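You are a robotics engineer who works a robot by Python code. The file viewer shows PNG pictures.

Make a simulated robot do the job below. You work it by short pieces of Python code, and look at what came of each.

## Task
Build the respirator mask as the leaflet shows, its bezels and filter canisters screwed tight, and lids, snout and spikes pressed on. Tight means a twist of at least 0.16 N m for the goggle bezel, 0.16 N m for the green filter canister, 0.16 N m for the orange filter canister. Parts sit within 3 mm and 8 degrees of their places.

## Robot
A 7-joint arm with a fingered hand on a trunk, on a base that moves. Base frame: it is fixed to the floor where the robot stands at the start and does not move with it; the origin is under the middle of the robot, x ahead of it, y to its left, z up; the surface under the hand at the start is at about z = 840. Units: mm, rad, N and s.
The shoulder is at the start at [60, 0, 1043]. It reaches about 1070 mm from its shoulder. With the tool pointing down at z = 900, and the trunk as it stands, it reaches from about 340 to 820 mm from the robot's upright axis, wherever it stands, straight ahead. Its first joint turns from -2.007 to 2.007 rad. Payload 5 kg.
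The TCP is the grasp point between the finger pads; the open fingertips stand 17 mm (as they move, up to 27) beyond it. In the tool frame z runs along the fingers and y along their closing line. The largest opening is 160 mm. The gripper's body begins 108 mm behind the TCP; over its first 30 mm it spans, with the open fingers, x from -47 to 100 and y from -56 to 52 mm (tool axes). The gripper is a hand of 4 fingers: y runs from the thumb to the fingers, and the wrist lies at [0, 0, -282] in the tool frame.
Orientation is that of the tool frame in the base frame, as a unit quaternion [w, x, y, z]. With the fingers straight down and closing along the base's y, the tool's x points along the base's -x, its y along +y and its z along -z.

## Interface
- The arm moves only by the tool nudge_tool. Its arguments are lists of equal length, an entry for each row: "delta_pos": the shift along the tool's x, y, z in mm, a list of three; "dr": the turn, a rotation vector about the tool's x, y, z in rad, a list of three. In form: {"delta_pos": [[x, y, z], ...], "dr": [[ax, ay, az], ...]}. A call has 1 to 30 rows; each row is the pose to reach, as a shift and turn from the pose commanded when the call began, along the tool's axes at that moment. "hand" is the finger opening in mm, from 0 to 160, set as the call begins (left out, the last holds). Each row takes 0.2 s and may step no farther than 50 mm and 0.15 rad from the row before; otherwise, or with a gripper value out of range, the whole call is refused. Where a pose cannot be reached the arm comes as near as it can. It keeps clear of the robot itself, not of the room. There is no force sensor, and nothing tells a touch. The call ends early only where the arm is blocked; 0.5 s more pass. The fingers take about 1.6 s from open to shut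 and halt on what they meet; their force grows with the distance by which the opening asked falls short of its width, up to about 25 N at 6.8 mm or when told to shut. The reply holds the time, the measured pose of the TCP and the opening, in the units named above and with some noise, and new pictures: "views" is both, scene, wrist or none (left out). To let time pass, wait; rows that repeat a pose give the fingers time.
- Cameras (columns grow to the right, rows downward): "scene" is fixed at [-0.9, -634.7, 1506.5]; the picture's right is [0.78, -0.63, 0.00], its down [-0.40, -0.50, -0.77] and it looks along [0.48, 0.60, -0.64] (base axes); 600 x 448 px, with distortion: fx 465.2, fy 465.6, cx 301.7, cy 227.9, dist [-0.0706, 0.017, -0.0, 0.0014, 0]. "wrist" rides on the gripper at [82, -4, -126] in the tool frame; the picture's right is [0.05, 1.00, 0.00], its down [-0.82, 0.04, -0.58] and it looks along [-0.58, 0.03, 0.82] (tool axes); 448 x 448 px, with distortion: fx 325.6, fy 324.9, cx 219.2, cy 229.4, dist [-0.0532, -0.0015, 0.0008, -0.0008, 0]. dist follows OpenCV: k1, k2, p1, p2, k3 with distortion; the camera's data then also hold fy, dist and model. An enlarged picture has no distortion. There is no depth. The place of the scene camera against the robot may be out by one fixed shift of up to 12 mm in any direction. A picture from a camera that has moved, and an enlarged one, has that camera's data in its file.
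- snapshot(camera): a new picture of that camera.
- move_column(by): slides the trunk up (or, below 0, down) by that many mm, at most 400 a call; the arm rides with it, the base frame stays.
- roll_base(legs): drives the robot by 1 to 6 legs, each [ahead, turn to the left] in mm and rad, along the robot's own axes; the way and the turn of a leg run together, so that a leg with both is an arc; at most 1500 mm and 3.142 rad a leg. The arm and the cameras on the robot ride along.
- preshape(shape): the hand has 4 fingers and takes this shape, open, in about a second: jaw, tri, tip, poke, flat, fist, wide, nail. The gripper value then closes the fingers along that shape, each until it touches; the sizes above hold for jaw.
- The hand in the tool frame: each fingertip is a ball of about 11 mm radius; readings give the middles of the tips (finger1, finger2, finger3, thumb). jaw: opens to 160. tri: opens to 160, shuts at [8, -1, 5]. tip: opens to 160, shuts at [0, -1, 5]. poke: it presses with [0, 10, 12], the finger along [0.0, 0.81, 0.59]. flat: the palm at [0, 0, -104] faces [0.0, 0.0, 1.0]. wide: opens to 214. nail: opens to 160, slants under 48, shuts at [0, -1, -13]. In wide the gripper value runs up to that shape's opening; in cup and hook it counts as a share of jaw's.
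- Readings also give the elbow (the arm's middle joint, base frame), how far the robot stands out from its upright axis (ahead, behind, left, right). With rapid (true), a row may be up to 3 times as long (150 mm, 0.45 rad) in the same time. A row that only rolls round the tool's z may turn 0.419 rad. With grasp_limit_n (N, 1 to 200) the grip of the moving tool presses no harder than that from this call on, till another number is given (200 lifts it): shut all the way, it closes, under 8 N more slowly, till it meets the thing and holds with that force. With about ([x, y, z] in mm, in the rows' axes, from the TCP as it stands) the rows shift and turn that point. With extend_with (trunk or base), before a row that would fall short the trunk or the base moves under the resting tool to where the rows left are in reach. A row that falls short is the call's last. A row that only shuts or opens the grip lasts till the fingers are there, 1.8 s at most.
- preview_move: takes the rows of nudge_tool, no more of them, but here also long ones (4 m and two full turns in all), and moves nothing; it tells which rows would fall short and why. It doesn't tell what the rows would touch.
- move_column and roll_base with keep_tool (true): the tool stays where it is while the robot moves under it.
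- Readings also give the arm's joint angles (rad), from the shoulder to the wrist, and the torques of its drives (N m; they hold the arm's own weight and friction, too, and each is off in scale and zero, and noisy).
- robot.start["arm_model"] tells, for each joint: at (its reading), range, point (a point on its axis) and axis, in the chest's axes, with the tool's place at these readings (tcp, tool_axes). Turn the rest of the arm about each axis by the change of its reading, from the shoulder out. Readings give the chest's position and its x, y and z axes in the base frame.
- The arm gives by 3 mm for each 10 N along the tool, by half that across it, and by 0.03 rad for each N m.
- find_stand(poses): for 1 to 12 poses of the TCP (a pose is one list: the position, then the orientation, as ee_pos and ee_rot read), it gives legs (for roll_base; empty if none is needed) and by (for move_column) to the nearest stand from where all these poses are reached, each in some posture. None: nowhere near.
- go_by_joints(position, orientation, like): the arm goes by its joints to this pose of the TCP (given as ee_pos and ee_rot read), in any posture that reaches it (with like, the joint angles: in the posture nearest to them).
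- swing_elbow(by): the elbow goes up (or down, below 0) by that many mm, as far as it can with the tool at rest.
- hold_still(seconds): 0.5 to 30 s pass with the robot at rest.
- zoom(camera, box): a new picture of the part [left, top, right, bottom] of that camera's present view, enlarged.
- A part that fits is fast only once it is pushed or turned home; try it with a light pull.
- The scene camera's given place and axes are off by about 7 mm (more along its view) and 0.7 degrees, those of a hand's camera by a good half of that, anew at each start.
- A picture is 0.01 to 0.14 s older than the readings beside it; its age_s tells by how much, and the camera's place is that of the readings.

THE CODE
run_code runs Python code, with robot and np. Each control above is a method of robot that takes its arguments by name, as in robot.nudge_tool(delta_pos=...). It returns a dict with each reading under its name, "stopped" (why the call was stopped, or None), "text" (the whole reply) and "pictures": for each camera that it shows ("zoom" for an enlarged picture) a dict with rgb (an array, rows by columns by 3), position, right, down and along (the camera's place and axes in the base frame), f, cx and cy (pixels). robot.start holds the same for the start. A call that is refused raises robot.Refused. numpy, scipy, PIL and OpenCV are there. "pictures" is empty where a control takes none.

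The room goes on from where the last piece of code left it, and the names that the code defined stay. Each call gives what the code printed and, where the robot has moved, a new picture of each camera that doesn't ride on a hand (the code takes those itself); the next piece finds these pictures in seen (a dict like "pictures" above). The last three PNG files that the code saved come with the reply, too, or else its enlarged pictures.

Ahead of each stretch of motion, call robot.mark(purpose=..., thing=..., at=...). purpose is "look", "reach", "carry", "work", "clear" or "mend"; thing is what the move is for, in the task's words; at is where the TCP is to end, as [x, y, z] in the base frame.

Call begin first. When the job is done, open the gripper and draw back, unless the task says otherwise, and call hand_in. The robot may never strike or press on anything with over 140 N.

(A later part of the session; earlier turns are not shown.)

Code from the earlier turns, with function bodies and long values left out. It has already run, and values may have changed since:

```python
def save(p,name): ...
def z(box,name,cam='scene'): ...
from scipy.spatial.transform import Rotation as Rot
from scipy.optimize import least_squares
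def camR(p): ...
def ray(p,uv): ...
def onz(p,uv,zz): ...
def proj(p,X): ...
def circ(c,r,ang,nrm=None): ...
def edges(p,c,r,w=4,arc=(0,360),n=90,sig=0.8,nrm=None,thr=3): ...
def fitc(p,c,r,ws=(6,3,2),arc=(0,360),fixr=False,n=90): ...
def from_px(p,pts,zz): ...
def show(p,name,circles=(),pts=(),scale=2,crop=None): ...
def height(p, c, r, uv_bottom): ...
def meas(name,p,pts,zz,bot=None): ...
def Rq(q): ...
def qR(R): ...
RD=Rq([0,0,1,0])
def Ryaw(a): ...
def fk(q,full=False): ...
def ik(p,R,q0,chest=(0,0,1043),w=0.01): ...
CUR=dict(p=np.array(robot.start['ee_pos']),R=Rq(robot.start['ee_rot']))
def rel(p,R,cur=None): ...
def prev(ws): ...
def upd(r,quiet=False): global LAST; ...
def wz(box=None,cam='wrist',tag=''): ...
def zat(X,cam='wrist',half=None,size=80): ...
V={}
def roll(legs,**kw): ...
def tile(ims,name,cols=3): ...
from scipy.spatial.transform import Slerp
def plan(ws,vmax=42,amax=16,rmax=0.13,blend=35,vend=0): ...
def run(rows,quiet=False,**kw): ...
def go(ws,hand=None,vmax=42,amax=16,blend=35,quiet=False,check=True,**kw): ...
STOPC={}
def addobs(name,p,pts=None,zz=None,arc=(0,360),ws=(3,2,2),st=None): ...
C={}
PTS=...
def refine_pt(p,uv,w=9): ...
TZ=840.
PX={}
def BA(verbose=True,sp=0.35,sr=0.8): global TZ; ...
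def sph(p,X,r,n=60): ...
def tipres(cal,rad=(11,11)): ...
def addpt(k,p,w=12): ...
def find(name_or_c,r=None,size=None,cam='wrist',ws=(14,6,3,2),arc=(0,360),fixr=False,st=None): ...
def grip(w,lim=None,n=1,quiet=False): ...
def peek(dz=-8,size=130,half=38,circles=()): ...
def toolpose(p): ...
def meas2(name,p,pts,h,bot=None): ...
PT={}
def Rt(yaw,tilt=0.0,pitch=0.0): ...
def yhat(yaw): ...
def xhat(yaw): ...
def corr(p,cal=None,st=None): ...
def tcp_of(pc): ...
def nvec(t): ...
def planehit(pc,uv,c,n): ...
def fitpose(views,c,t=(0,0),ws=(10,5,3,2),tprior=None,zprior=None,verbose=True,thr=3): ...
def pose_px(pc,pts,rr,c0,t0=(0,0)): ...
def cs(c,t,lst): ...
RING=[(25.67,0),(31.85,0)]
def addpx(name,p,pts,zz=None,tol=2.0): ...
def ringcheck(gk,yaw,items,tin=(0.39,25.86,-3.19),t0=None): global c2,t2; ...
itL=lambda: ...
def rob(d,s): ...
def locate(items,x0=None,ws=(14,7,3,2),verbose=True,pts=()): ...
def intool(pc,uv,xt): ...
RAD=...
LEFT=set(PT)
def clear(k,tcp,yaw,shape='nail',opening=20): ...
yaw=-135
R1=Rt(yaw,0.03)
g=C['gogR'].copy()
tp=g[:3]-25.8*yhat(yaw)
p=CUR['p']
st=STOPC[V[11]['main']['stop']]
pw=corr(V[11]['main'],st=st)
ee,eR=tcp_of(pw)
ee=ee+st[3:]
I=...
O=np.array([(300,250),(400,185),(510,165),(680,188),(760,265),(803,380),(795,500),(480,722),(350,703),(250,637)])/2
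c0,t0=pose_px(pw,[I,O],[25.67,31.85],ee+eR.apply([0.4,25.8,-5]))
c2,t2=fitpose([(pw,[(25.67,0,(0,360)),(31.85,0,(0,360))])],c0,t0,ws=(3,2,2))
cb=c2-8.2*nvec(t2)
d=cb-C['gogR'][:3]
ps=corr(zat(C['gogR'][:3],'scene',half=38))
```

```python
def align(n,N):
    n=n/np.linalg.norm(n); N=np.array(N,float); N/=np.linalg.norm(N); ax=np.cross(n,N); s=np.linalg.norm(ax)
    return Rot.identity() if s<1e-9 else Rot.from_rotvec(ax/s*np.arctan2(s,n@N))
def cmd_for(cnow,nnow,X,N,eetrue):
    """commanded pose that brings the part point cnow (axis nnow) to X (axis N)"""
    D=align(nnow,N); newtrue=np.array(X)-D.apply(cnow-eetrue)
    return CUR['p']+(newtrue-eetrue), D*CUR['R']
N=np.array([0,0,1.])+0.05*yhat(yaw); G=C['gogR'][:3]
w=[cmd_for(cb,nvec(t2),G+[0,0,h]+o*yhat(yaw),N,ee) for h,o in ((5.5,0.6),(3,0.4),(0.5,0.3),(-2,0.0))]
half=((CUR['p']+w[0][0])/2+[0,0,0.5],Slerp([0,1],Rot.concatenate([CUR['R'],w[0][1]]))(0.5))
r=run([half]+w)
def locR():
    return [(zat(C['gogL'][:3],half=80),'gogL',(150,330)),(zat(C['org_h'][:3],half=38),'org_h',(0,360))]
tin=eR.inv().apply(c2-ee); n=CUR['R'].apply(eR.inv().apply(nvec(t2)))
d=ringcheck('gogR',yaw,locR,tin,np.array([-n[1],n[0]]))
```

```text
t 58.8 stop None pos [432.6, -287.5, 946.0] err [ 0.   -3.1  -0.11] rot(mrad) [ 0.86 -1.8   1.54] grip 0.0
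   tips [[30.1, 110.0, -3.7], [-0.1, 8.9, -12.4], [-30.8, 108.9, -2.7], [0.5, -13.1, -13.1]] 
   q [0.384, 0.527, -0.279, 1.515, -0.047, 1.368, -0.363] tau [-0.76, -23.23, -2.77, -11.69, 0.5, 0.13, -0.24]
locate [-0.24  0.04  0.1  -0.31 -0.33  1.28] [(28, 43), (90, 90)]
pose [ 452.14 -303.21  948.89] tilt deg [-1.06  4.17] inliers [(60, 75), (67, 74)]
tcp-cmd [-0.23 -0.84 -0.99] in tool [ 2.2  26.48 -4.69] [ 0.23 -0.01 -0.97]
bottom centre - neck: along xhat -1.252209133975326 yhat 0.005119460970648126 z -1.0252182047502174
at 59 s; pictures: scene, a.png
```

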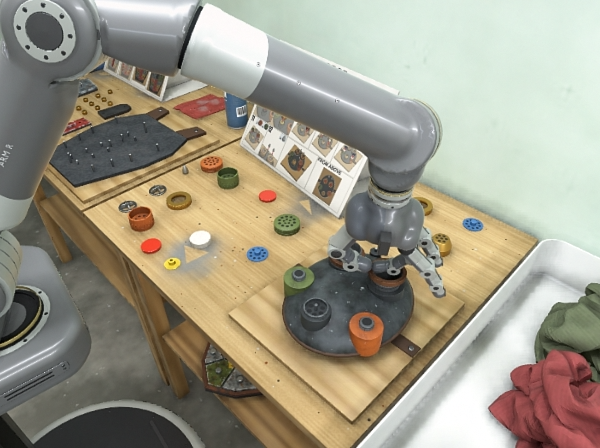

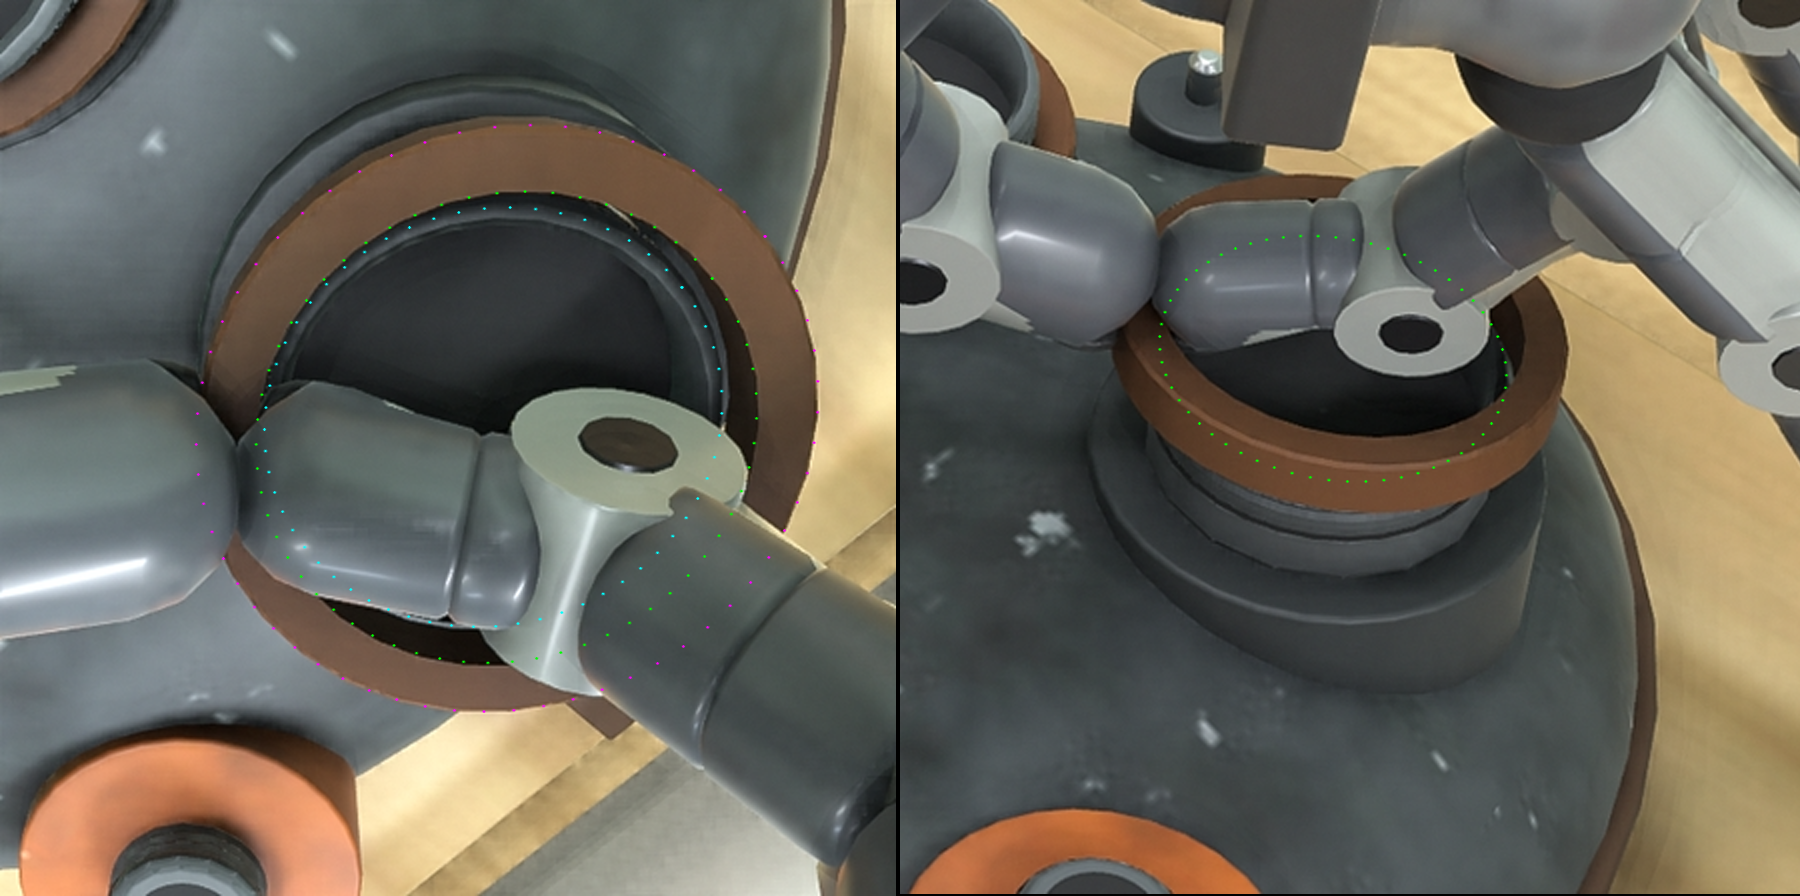

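```python
r=run([(CUR['p']+1.4*xhat(yaw)+[0,0,-0.8],CUR['R'])]*2)
d=ringcheck('gogR',yaw,locR,(2.2,26.48,-4.69))
if abs(d@xhat(yaw))<0.7 and abs(d@yhat(yaw))<0.8:
    robot.mark(purpose='clear',thing='second gasket ring',at=[432,-287,985])
    r=grip(14,n=2); a,b=peek(-8,size=120)
```

```text
t 59.2 stop None pos [432.4, -285.8, 944.4] err [ 0.79 -0.41 -0.91] rot(mrad) [ 0.86 -1.8   1.54] grip 0.0
   tips [[30.1, 110.0, -3.7], [-0.1, 8.9, -12.4], [-30.3, 108.6, -4.3], [0.5, -13.1, -13.1]] 
   q [0.386, 0.527, -0.279, 1.517, -0.047, 1.365, -0.365] tau [0.28, -23.51, -2.95, -11.72, 0.57, 0.23, -0.19]
locate [ 0.11 -0.   -0.29  0.32 -0.94 -0.56] [(44, 45), (90, 90)]
pose [ 451.29 -304.35  946.93] tilt deg [-1.01  4.14] inliers [(58, 74), (69, 75)]
tcp-cmd [-0.03 -0.98 -2.12] in tool [ 2.19 26.44 -4.71] [ 0.23 -0.01 -0.97]
bottom centre - neck: along xhat 0.14603893348000724 yhat 0.20658991456120135 z -2.989148082818815
t 60.7 stop None pos [432.4, -285.8, 944.7] err [ 0.79 -0.41 -0.61] rot(mrad) [ 0.86 -1.8   1.54] grip 12.9
   tips [[29.9, 122.8, -12.8], [0.3, 16.9, -10.8], [-29.9, 123.4, -14.7], [0.2, -20.6, -14.7]] 
   q [0.386, 0.527, -0.279, 1.517, -0.047, 1.365, -0.363] tau [-0.15, -23.6, -2.91, -11.31, 0.51, 0.23, -0.31]
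at 61 s; pictures: scene, a.png
```

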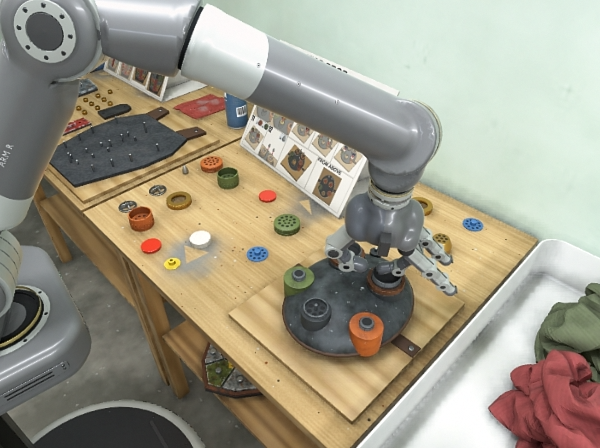

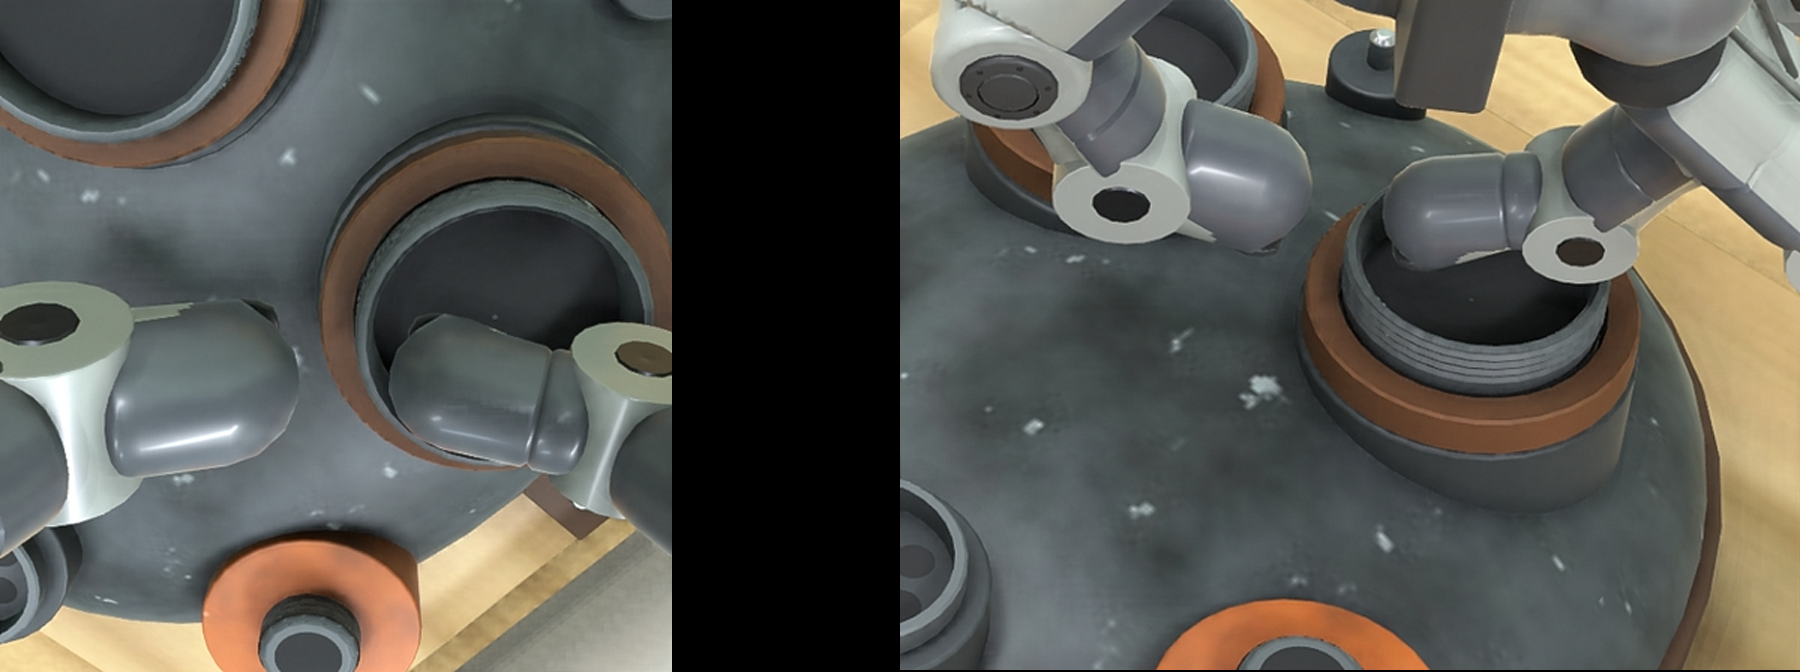

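```python
LEFT-={'ringB'}
sh=C['ringB_i'][:2]-np.array([398.64,118.03]); print(sh)
def clear(k,tcp,yaw,shape='nail',opening=20,low=None):
    X,Y=xhat(yaw),yhat(yaw); out=[]
    pts=[('spare',tcp+Y*y+X*x,11,0) for y in (108,126) for x in (-30,30)]
    if shape=='nail': pts+=[('knuckle',tcp-Y*(opening/2+y)+X*x,13,12.5) for y in (25,37) for x in (-5,5)]+[('fknuckle',tcp+Y*(opening/2+y)+X*x,11,12.5) for y in (25,35) for x in (-3,3)]
    if shape=='tip': pts=[('spare',tcp+Y*y+X*x,11,(low or 0)) for y in (108,126) for x in (-30,30)]+[('tip',tcp+Y*s*(opening/2+y),13,0) for s in (1,-1) for y in (11,20)]
    for nm,q,rr,hz in pts:
        for j in LEFT-{k}:
            if RAD[j[:3]][1]>hz: out.append((round(float(np.linalg.norm(q[:2]-PT[j][:2])-rr-RAD[j[:3]][0]),1),nm,j))
        dx=max(577-q[0],q[0]-773,0); dy=max(-54-q[1],q[1]-366,0); out.append((round(float(np.hypot(dx,dy)-rr),1),nm,'leaflet'))
        dx=max(232-q[0],q[0]-545,0); dy=max(-440-q[1],q[1]+110,0); out.append((round(float(np.hypot(dx,dy)-rr),1),nm,'board'))
    return min(out)
for yaw_ in range(-180,100,15):
    print(yaw_,[clear(k,PT[k][:3],yaw_,opening=48) for k in ['lensB','lensA','retA','retB']])
```

```text
[-0.18  1.4 ]
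-180 [(-31.9, 'spare', 'lidG'), (-13.9, 'knuckle', 'canO'), (-12.4, 'fknuckle', 'canO'), (-15.5, 'fknuckle', 'bezA')]
-165 [(-8.4, 'spare', 'lidG'), (-2.9, 'knuckle', 'canO'), (-9.3, 'spare', 'canO'), (-18.9, 'fknuckle', 'bezA')]
-150 [(-11.0, 'spare', 'leaflet'), (-3.1, 'spare', 'padA'), (-12.6, 'spare', 'bezA'), (-13.4, 'fknuckle', 'bezA')]
-135 [(-11.0, 'spare', 'leaflet'), (-25.3, 'spare', 'padA'), (-31.9, 'spare', 'bezA'), (-0.1, 'fknuckle', 'bezA')]
-120 [(-11.0, 'spare', 'leaflet'), (-5.0, 'spare', 'padA'), (-13.1, 'spare', 'bezA'), (15.2, 'fknuckle', 'bezA')]
-105 [(-11.0, 'spare', 'leaflet'), (-24.8, 'spare', 'padA'), (-31.5, 'spare', 'bezA'), (-7.0, 'spare', 'lidO')]
-90 [(-11.0, 'spare', 'leaflet'), (-6.9, 'spare', 'padA'), (-7.1, 'spare', 'bezA'), (-4.2, 'spare', 'spikeA')]
-75 [(-11.0, 'spare', 'leaflet'), (2.7, 'spare', 'bezA'), (-0.4, 'spare', 'retB'), (-9.2, 'spare', 'lidO')]
-60 [(-11.0, 'spare', 'leaflet'), (-10.6, 'spare', 'bezA'), (-5.3, 'spare', 'retB'), (-3.2, 'spare', 'spikeA')]
-45 [(-11.0, 'spare', 'leaflet'), (-2.8, 'spare', 'bezA'), (9.4, 'spare', 'retB'), (4.1, 'spare', 'spikeA')]
-30 [(-11.0, 'spare', 'leaflet'), (-10.3, 'spare', 'canO'), (-0.3, 'knuckle', 'canO'), (8.0, 'knuckle', 'bezA')]
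-15 [(2.7, 'spare', 'canG'), (-11.3, 'fknuckle', 'canO'), (-13.1, 'knuckle', 'canO'), (-7.7, 'knuckle', 'bezA')]
0 [(-26.2, 'spare', 'canG'), (-9.9, 'spare', 'canO'), (-16.1, 'knuckle', 'canO'), (-20.3, 'knuckle', 'bezA')]
15 [(-17.0, 'spare', 'canG'), (-4.7, 'spare', 'canO'), (-13.6, 'knuckle', 'canO'), (-22.7, 'knuckle', 'bezA')]
30 [(-24.3, 'spare', 'canG'), (14.2, 'spare', 'canO'), (-1.1, 'knuckle', 'canO'), (-18.2, 'knuckle', 'bezA')]
45 [(-19.0, 'spare', 'canG'), (30.8, 'fknuckle', 'canO'), (14.4, 'knuckle', 'canO'), (-4.5, 'knuckle', 'bezA')]
60 [(10.1, 'knuckle', 'leaflet'), (43.5, 'fknuckle', 'canO'), (17.4, 'knuckle', 'bezA'), (11.4, 'knuckle', 'bezA')]
75 [(5.2, 'knuckle', 'leaflet'), (55.7, 'fknuckle', 'canO'), (19.8, 'knuckle', 'bezA'), (-1.4, 'spare', 'retA')]
90 [(4.4, 'knuckle', 'leaflet'), (45.2, 'knuckle', 'canO'), (29.3, 'knuckle', 'bezA'), (-4.8, 'spare', 'retA')]
at 61 s; pictures: none, as the robot has not moved
```

```python
for k in PT:
    if k not in('blueA','blueB','bezB','snout'): PT[k][:2]+=[0,1.0]
yaw=-17; R1=Rt(yaw,0.03); cl=PT['lensB'][:3].copy(); cl[2]=TZ+7.2
tp=cl+1.5*yhat(yaw); tp[2]=862
robot.mark(purpose='reach',thing='first red lens',at=[float(tp[0]),float(tp[1]),843])
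p=CUR['p']
r=go([([p[0],p[1]+5,992],Rt(-128,0.03,0.08)),([455,-20,960],Rt(-40,0.03)),([tp[0]-3,tp[1]-5,905],R1),(tp,R1)],hand=49,blend=45,grasp_limit_n=200)
c1,r1,pc=find(cl,21.2,size=80,ws=(16,8,4,2))
ee,eR=tcp_of(pc); print(ee-CUR['p'], eR.inv().apply(c1-ee))
a,b=peek(-5,size=130,circles=[(c1,r1)])
show(pc,'b.png',[(c1,r1)])
```

```text
t 65.2 stop None pos [499.3, 109.7, 860.2] err [ 0.25 -2.89 -1.8 ] rot(mrad) [ 2.67  2.13 -4.29] grip 49.3
   tips [[30.2, 121.8, -12.8], [0.0, 35.5, -10.4], [-30.1, 124.6, -14.5], [-0.1, -36.6, -13.4]] 
   q [-0.028, 0.606, 0.194, 1.599, -0.394, 1.094, -1.318] tau [0.36, -24.75, 1.84, -10.46, 0.25, 0.03, -0.28]
found [498.9  111.36 847.42] D 43.03 n 89 res 0.05
[ 0.58 -2.81 -1.48] [ 1.15  0.86 13.13]
at 65 s; pictures: scene, a.png, b.png
```

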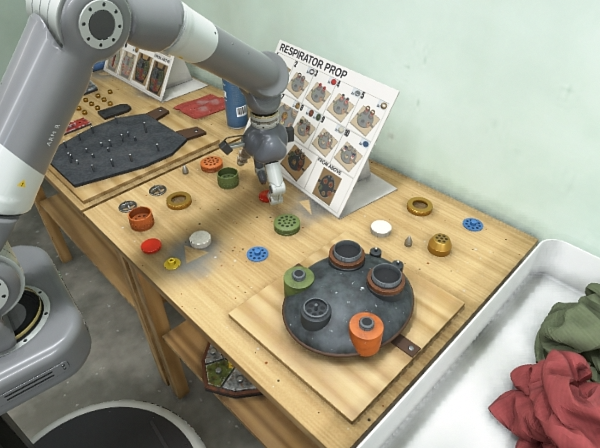

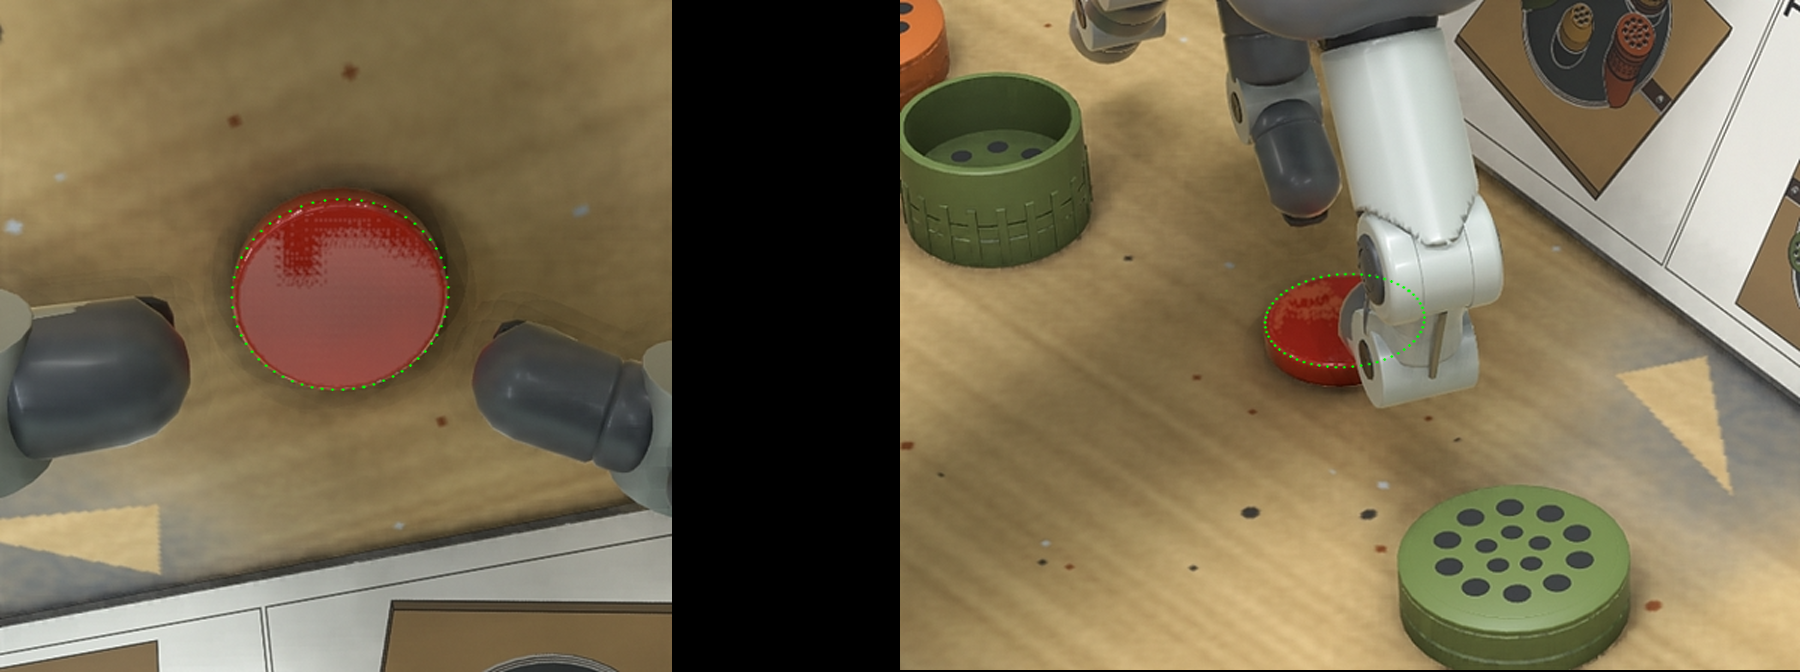

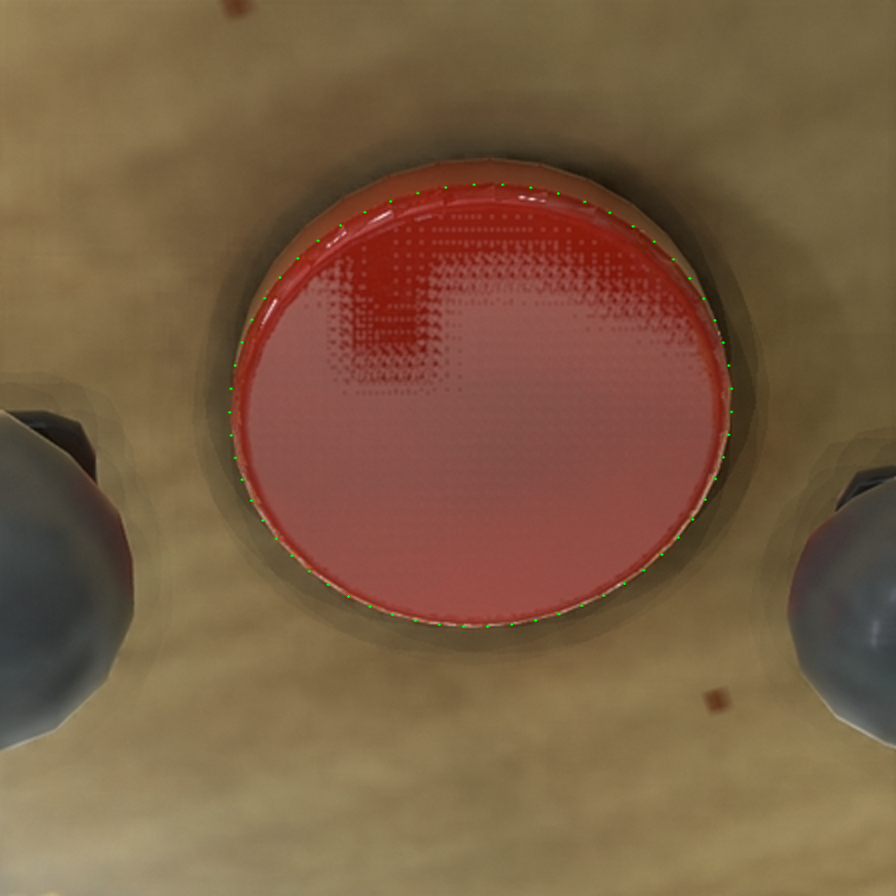

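```python
def descend_on(c1,pc,yaw,R1,ztrue,yoff=-0.7,xoff=0.0):
    ee,eR=tcp_of(pc); d=(np.array(c1)-yoff*yhat(yaw)-xoff*xhat(yaw))-ee; d[2]=ztrue-ee[2]
    print('shift',d); tp=CUR['p']+d
    mid=CUR['p']+[d[0],d[1],0.45*d[2]]
    return go([(mid,R1),(tp,R1)],vmax=8,amax=4.5,blend=4)
r=descend_on(c1,pc,yaw,R1,TZ+3.3)
r=grip(0,5,n=5)
robot.mark(purpose='carry',thing='first red lens',at=[451,-303,944])
p=CUR['p'].copy()
r=run([(p+[0,0,h],R1) for h in (4,10,18)])
a,b=peek(-5,size=100)
```

```text
shift [ -0.52   2.24 -17.  ]
t 66.3 stop None pos [499.2, 113.3, 845.4] err [ 0.68 -1.54  0.4 ] rot(mrad) [ 4.35 -0.17 -2.34] grip 49.3
   tips [[30.2, 121.8, -12.8], [0.0, 35.5, -10.4], [-30.1, 124.6, -14.5], [-0.1, -36.6, -13.4]] 
   q [-0.033, 0.628, 0.194, 1.607, -0.389, 1.058, -1.299] tau [0.11, -24.88, 0.93, -10.22, 0.29, 0.12, -0.24]
t 68.3 stop None pos [499.3, 113.4, 845.8] err [ 0.78 -1.44  0.8 ] rot(mrad) [ 4.35 -0.17 -2.34] grip 32.8
   tips [[30.7, 106.8, -1.7], [-0.3, 27.1, -10.9], [-30.2, 105.7, -0.6], [-0.3, -29.9, -14.2]] 
   q [-0.031, 0.627, 0.194, 1.607, -0.389, 1.058, -1.299] tau [0.37, -24.67, 1.39, -9.78, 0.11, 0.03, -0.23]
t 69.3 stop None pos [498.5, 114.1, 862.4] err [-0.02 -0.74 -0.6 ] rot(mrad) [ 4.64  1.8  -2.31] grip 32.6
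   tips [[30.5, 105.3, 0.2], [-0.3, 27.1, -10.9], [-30.2, 101.4, 0.8], [-0.3, -29.9, -14.2]] 
   q [-0.033, 0.604, 0.195, 1.597, -0.396, 1.096, -1.312] tau [0.23, -24.16, 1.05, -10.75, 0.17, 0.22, -0.16]
at 69 s; pictures: scene, a.png
```

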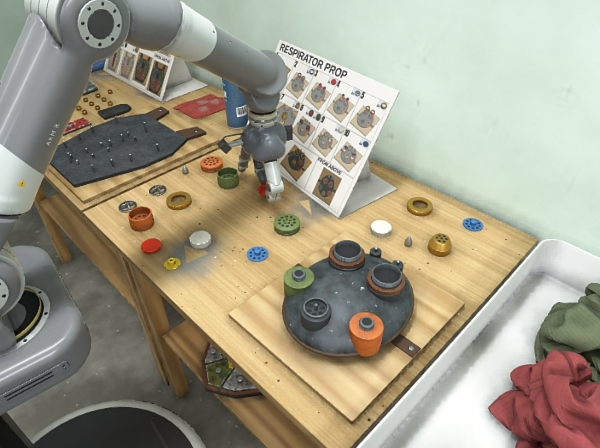

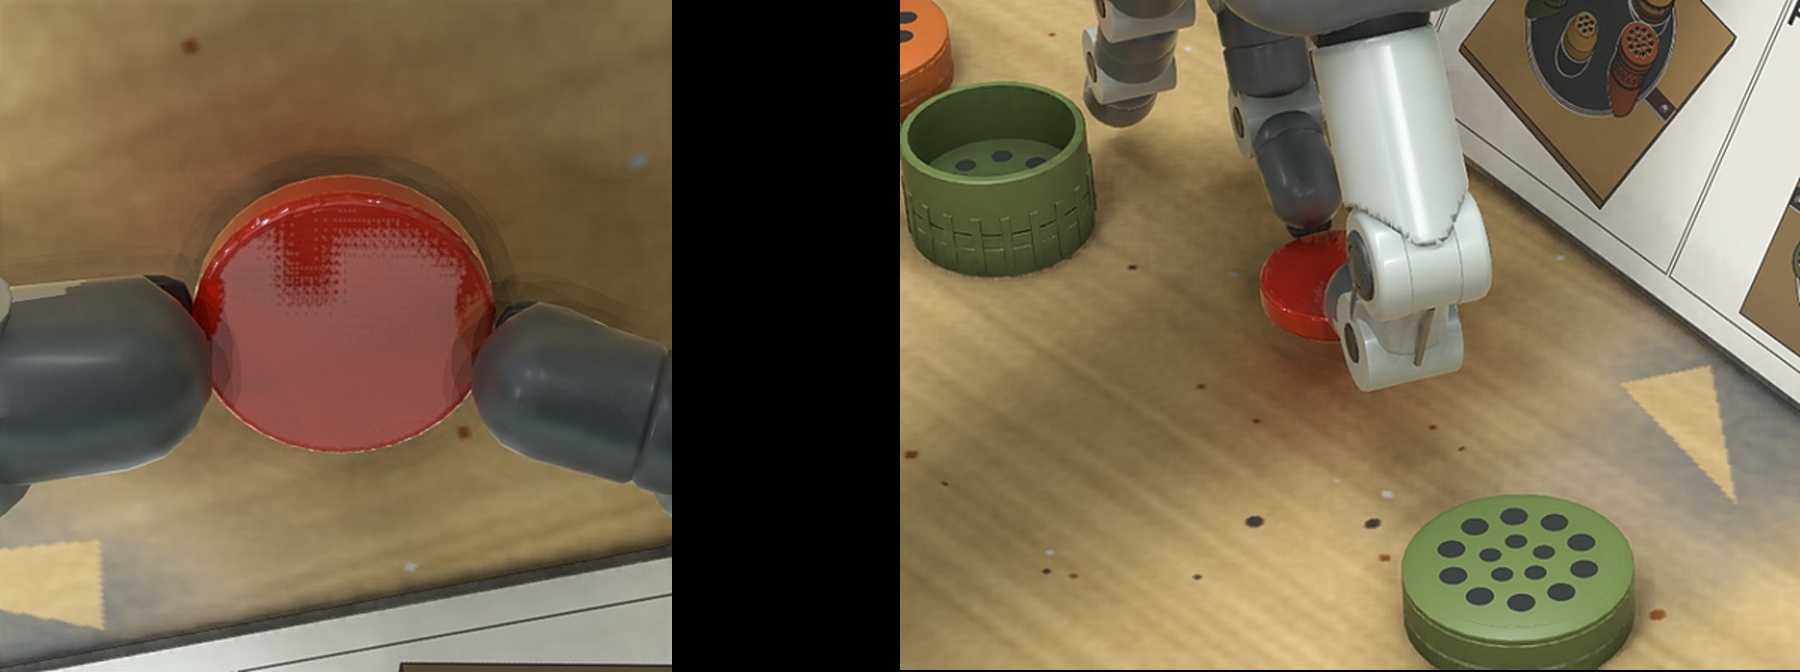

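```python
FF=np.array([0,1.2,1.0])
yaw=-35; R1=Rt(yaw,0.03); G=C['gogR'][:3]
tp=G+1.5*yhat(yaw)+FF; tp[2]=953.5
p=CUR['p']
r=go([([p[0]-15,p[1]-35,965],Rt(-20,0.03)),([tp[0],tp[1]+70,985],R1),([tp[0],tp[1],978],R1),(tp,R1)],vmax=42,amax=14,blend=45)
def itemsvis(names):
    full=corr(wz()); out=[]
    for k in names:
        uv=proj(full,circ(C[k][:3],C[k][3],np.linspace(0,6.28,24)))
        dep=(C[k][:3]-full['position'])@full['along']
        ins=(uv>0).all(1)&(uv<448).all(1)
        if dep>20 and ins.mean()>0.25: out.append((zat(C[k][:3],size=2*C[k][3]+14),k,(0,360)))
    return out
full=corr(wz()); show(full,'b.png',[(C[k][:3],C[k][3]) for k in ['gogL','gogR','org_h','sno_i','grn_h']])
raw=zat(CUR['p']+[0,0,-6],size=80); ps=corr(zat(G,'scene',half=38))
tile([show(corr(raw),None,[(G,C['gogR'][3])],scale=2),show(ps,None,[(G,C['gogR'][3])],scale=2,crop=(75,0,525,447))],'a.png',2)
```

```text
t 72.8 stop None pos [451.6, -302.1, 953.3] err [ 0.09 -0.28 -0.2 ] rot(mrad) [-0.29  1.14  1.53] grip 17.3
   tips [[30.6, 121.3, -11.0], [0.6, 16.9, -11.1], [-29.7, 123.1, -13.1], [0.1, -23.0, -13.9]] 
   q [0.506, 0.564, -0.031, 1.4, -0.346, 1.393, -1.908] tau [-0.82, -25.19, -0.91, -11.12, 0.33, 0.23, -0.21]
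at 73 s; pictures: scene, b.png, a.png
```

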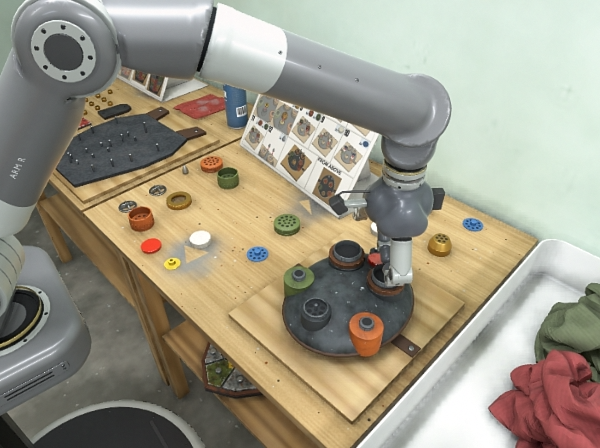

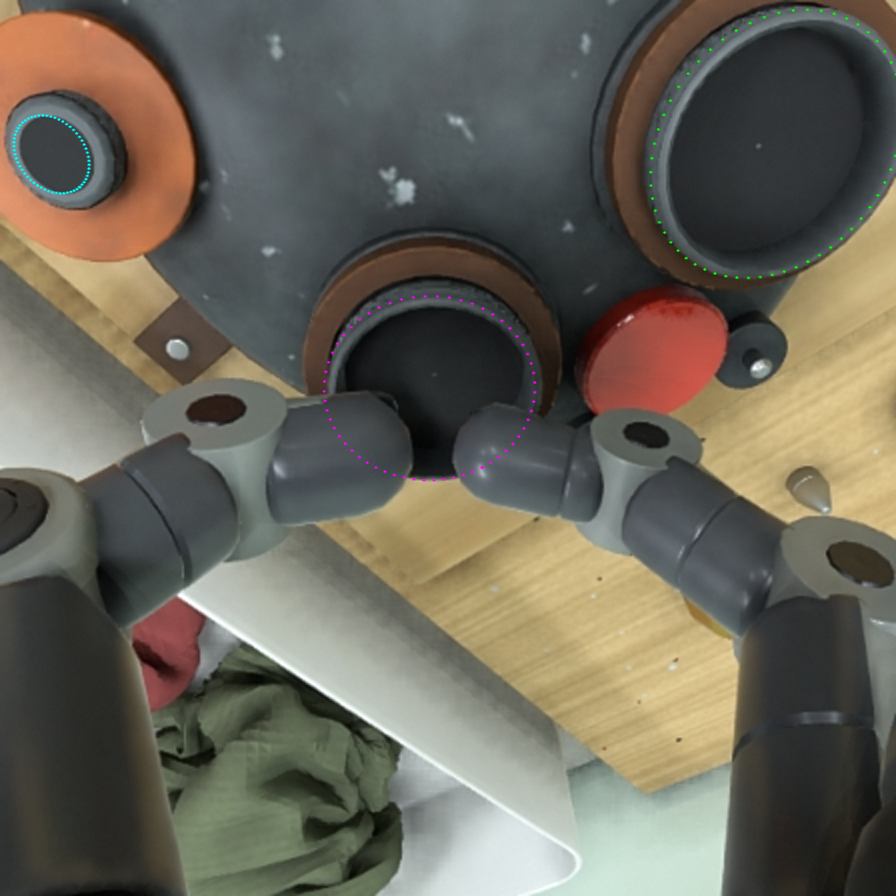

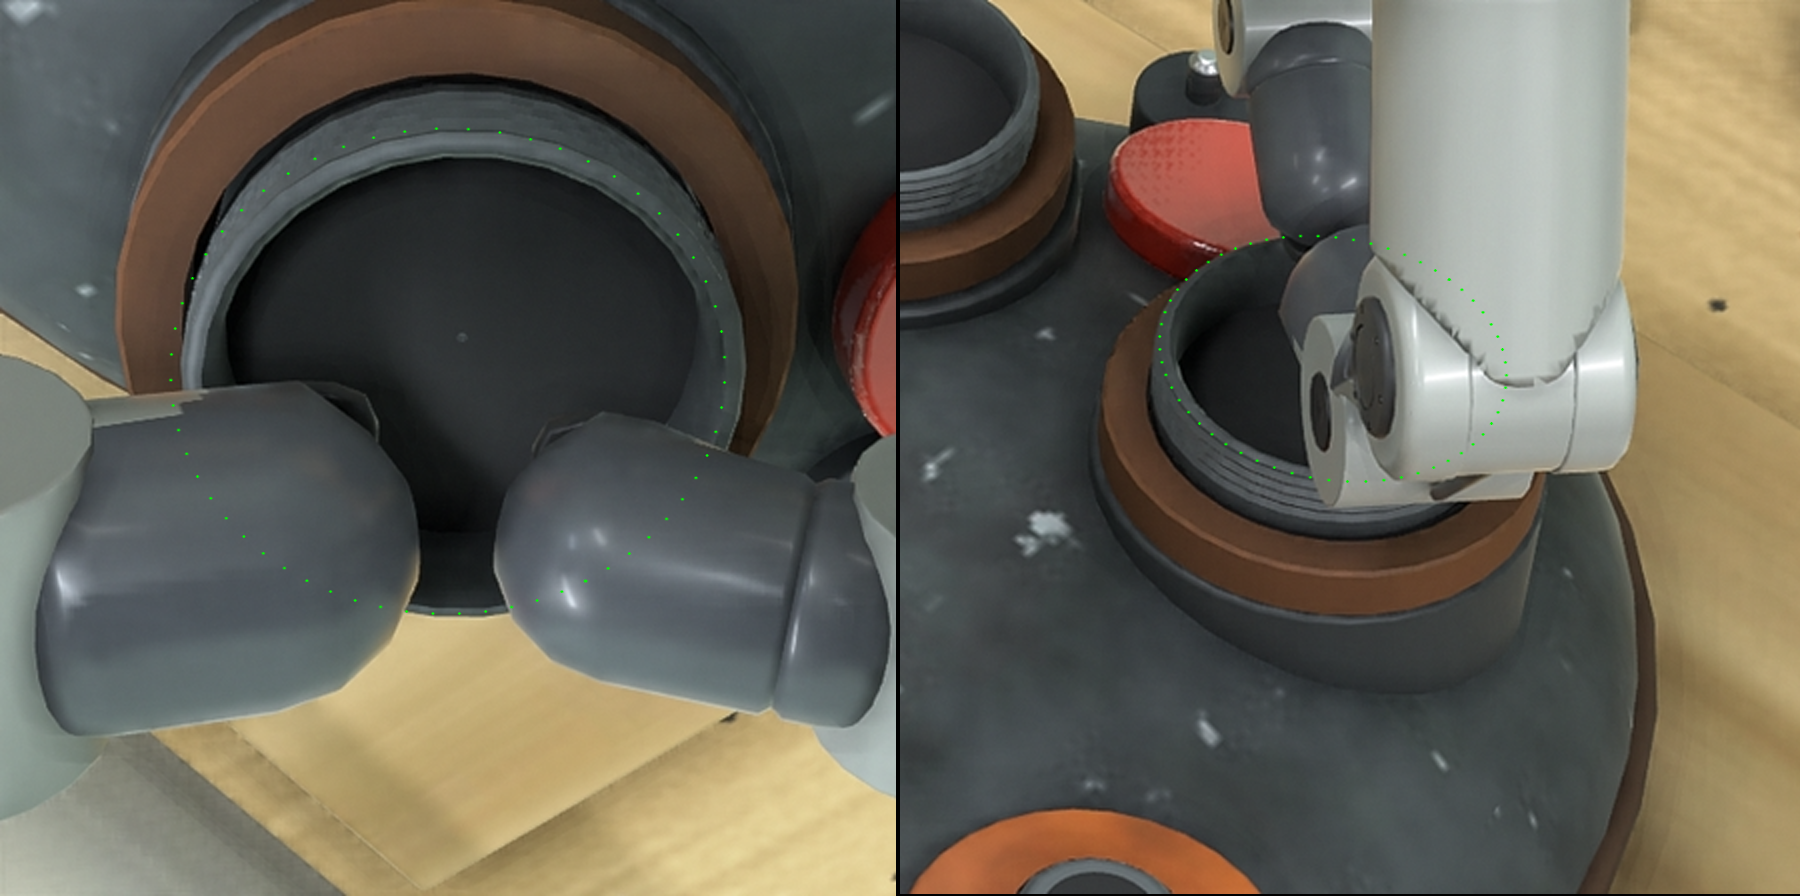

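```python
st=locate([(zat(C['gogL'][:3],size=65),'gogL',(0,360)),(zat(C['org_h'][:3],half=38),'org_h',(0,360)),(raw,'gogR',(60,230))])
pl=corr(wz([275,125,400,250]),st=st); show(pl,'a.png',scale=2)
ps=corr(zat([486,-259,912],'scene',half=38)); show(ps,'b.png',scale=3,crop=(150,100,450,350))
```

```text
locate [ 0.08 -0.01 -0.23 -0.94 -1.23 -0.4 ] [(45, 51), (90, 90), (36, 39)]
at 73 s; pictures: a.png, b.png
```

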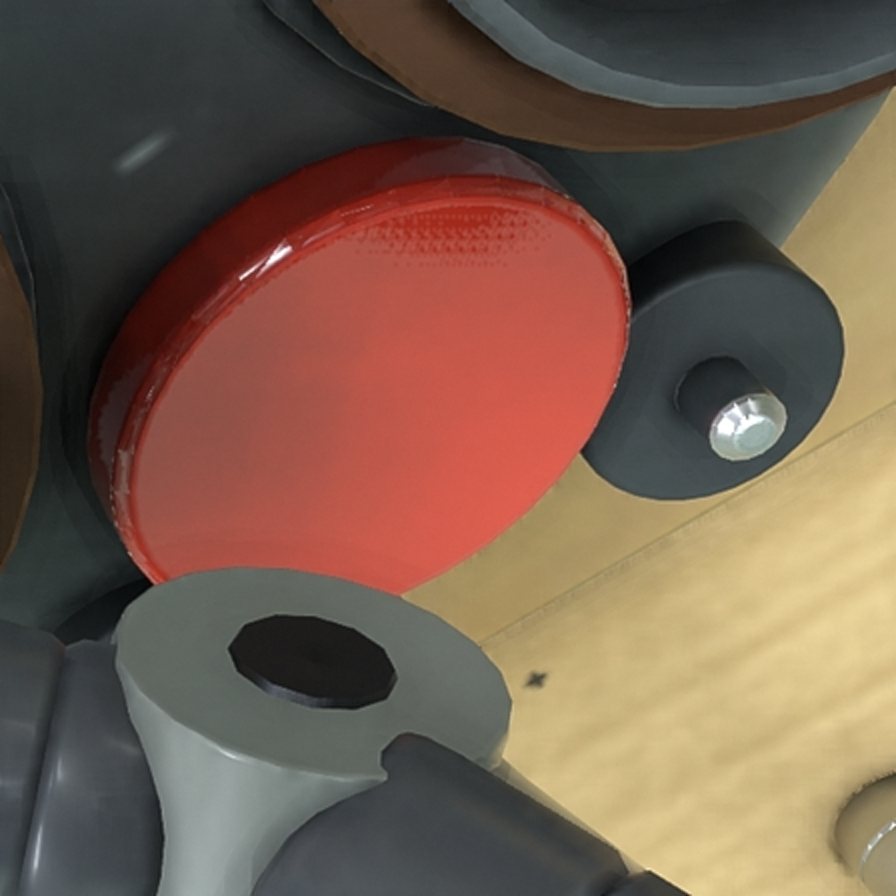

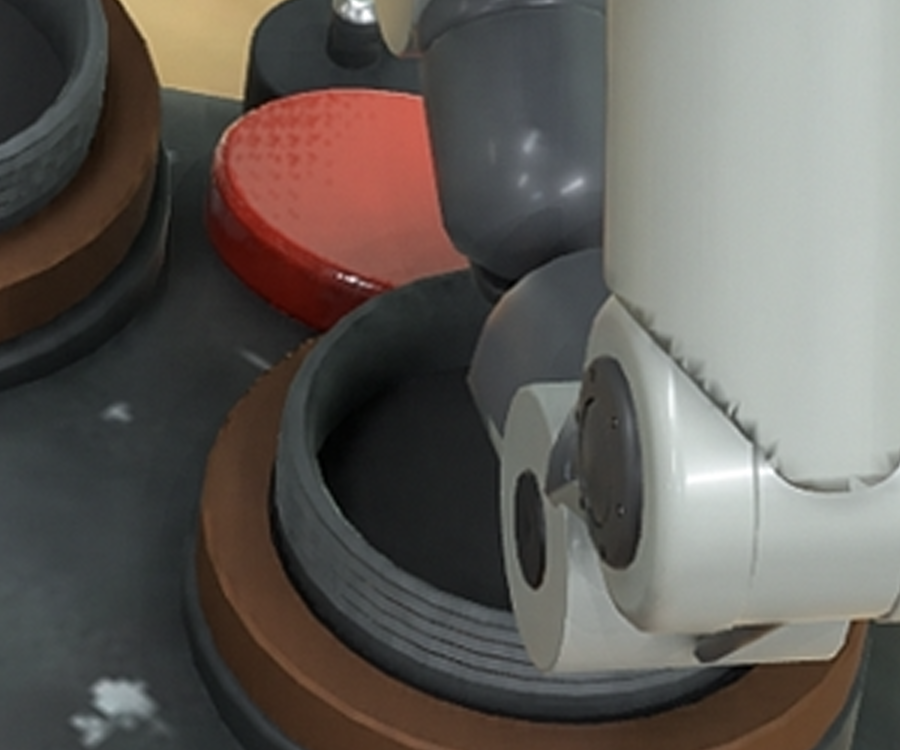

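```python
Pw=np.array([(115,470),(135,400),(190,318),(260,245),(350,195),(450,176),(540,184),(605,230),(631,300),(617,385),(565,475),(490,545),(420,588),(150,578),(120,530)])/2
Ps=np.array([(213,165),(235,120),(290,95),(350,89),(410,94),(225,200),(270,245),(330,280),(370,293)])/3+[150,100]
def f(x):
    n=nvec(x[3:]); return np.concatenate([np.linalg.norm(planehit(pc_,P_,x[:3],n)-x[:3],axis=1)-21.3 for pc_,P_ in ((pl,Pw),(ps,Ps))])
s=least_squares(f,[486,-259,912,0,0.4],x_scale=[1,1,1,.03,.03]); x=s.x
print(x[:3],np.degrees(x[3:]),nvec(x[3:]),np.abs(s.fun).max())
LC,LT=x[:3].copy(),x[3:].copy()
bl=np.r_[PX['pinL'][:2],906.]; 
cB,rB=from_px(pl,np.array([(590,440),(650,494),(730,490),(810,430),(843,345),(810,280),(740,268),(660,295)])/2,906); print('boss',cB,rB,PX['pinL'],PX['pinR'])
tile([show(pl,None,cs(LC,LT,[(21.3,0),(21.5,-6)])+[(cB,rB)],scale=2),show(ps,None,cs(LC,LT,[(21.3,0),(21.5,-6)]),scale=3,crop=(150,100,450,350))],'a.png',2)
u=(C['gogL'][:3]-C['gogR'][:3]); u/=np.linalg.norm(u); v=np.array([u[1],-u[0],0]); mid=(C['gogL'][:3]+C['gogR'][:3])/2
print('mask axes',v,u,'lens in mask frame',(LC-mid)@v,(LC-mid)@u,'pins',(PX['pinL']-mid)@v,(PX['pinL']-mid)@u,(PX['pinR']-mid)@v,(PX['pinR']-mid)@u)
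```

```text
[ 488.02 -255.3   915.14] [-4.92 12.81] [0.22 0.09 0.97] 0.42333011482851646
boss [ 506.65 -229.45  906.  ] 10.517472349189333 [ 505.84 -229.84  914.54] [ 511.27 -279.6   914.79]
mask axes [0.99 0.11 0.  ] [-0.11  0.99 -0.  ] lens in mask frame 42.4557767522374 1.665401234262553 pins 62.93682461356543 25.04552327198432 62.93145326172411 -25.013899750918554
at 73 s; pictures: a.png
```

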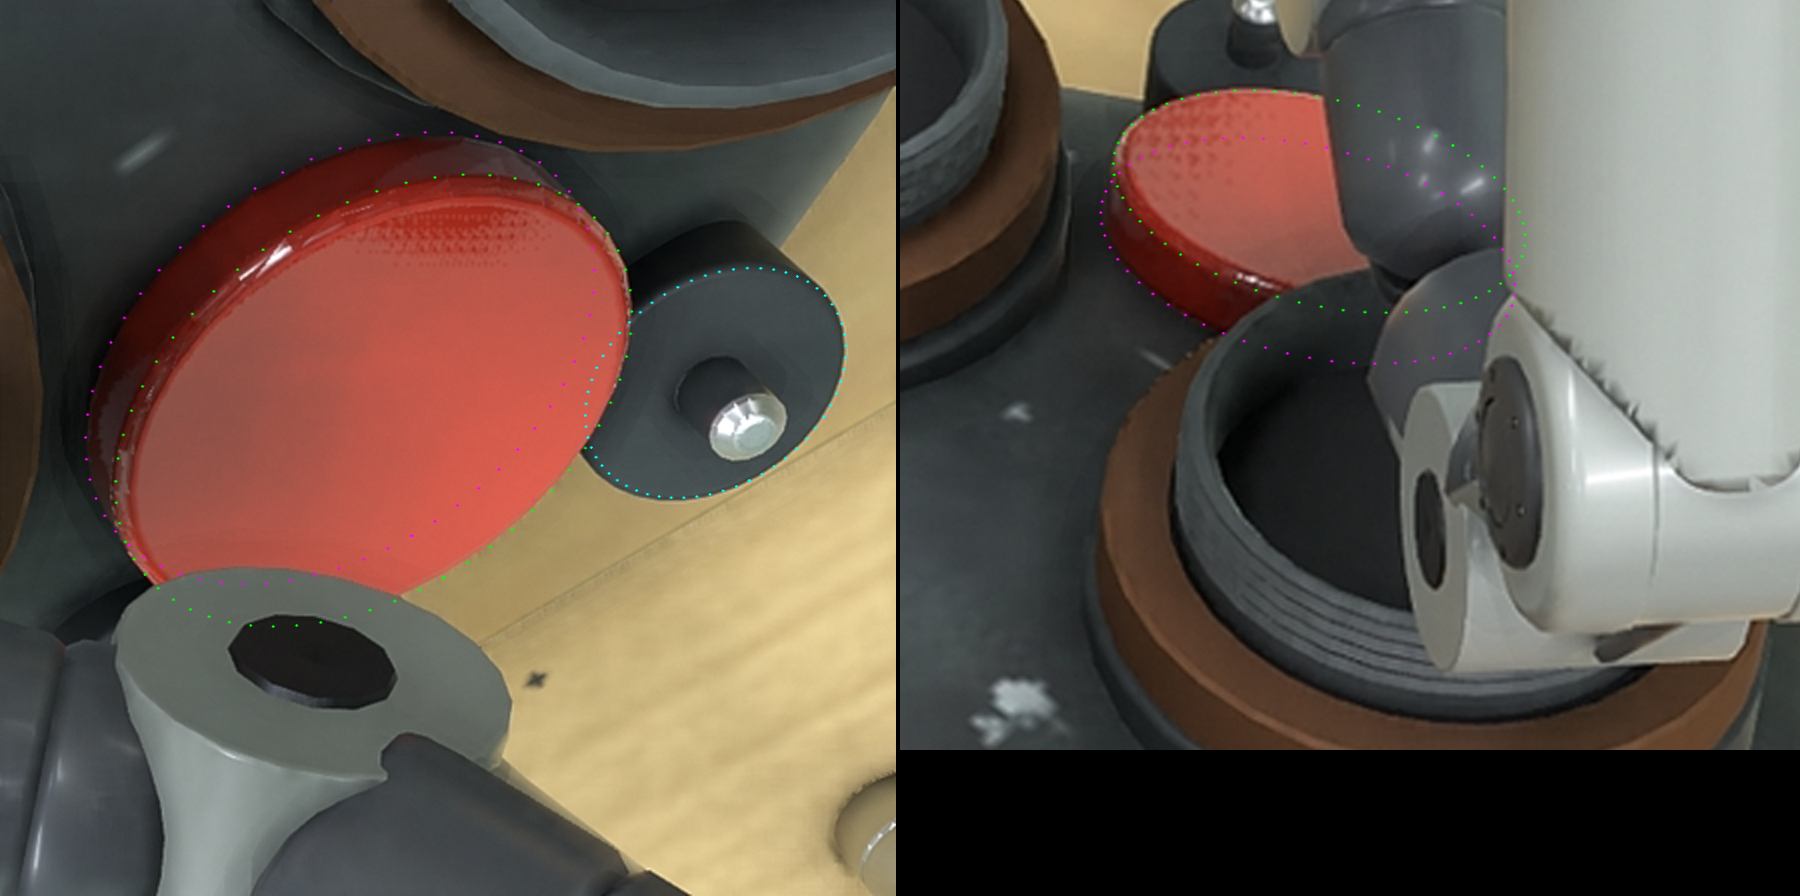

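```python
R1=Rot.from_euler('z',6.3,degrees=True)*Rot.from_euler('y',23,degrees=True)*Rot.from_rotvec([-0.017,0,0])*RD
nL=nvec(LT); up=-R1.apply([0,0,1]); Y=R1.apply([0,1,0])
tgt=LC-4.6*nL-1.3*up+1.0*Y
hov=tgt+26*up+FF
robot.mark(purpose='mend',thing='first red lens',at=[float(v) for v in tgt])
p=CUR['p']
r=go([([p[0]+25,p[1]+20,975],Rot.from_euler('z',-15,degrees=True)*Rot.from_euler('y',12,degrees=True)*RD),(hov+22*up,R1),(hov,R1)],hand=45,vmax=25,amax=10,blend=20,grasp_limit_n=200)
full=corr(wz()); show(full,'b.png',[(C[k][:3],C[k][3]) for k in ['gogL','gogR','org_h','sno_i','grn_h']]+cs(LC,LT,[(21.3,0)]))
a,b=peek(-15,size=130,circles=cs(LC,LT,[(21.3,0)]))
```

```text
t 75.7 stop None pos [497.7, -254.2, 933.5] err [ 1.27 -2.17 -0.89] rot(mrad) [-1.3   0.84  1.21] grip 46.8
   tips [[29.8, 121.8, -11.4], [-0.8, 32.7, -10.9], [-29.6, 125.3, -15.4], [-0.8, -35.6, -14.5]] 
   q [0.323, 0.96, -0.016, 0.812, -0.918, 2.142, -2.758] tau [0.4, -30.66, -0.69, -11.52, -0.07, 0.32, -0.13]
at 76 s; pictures: scene, b.png, a.png
```

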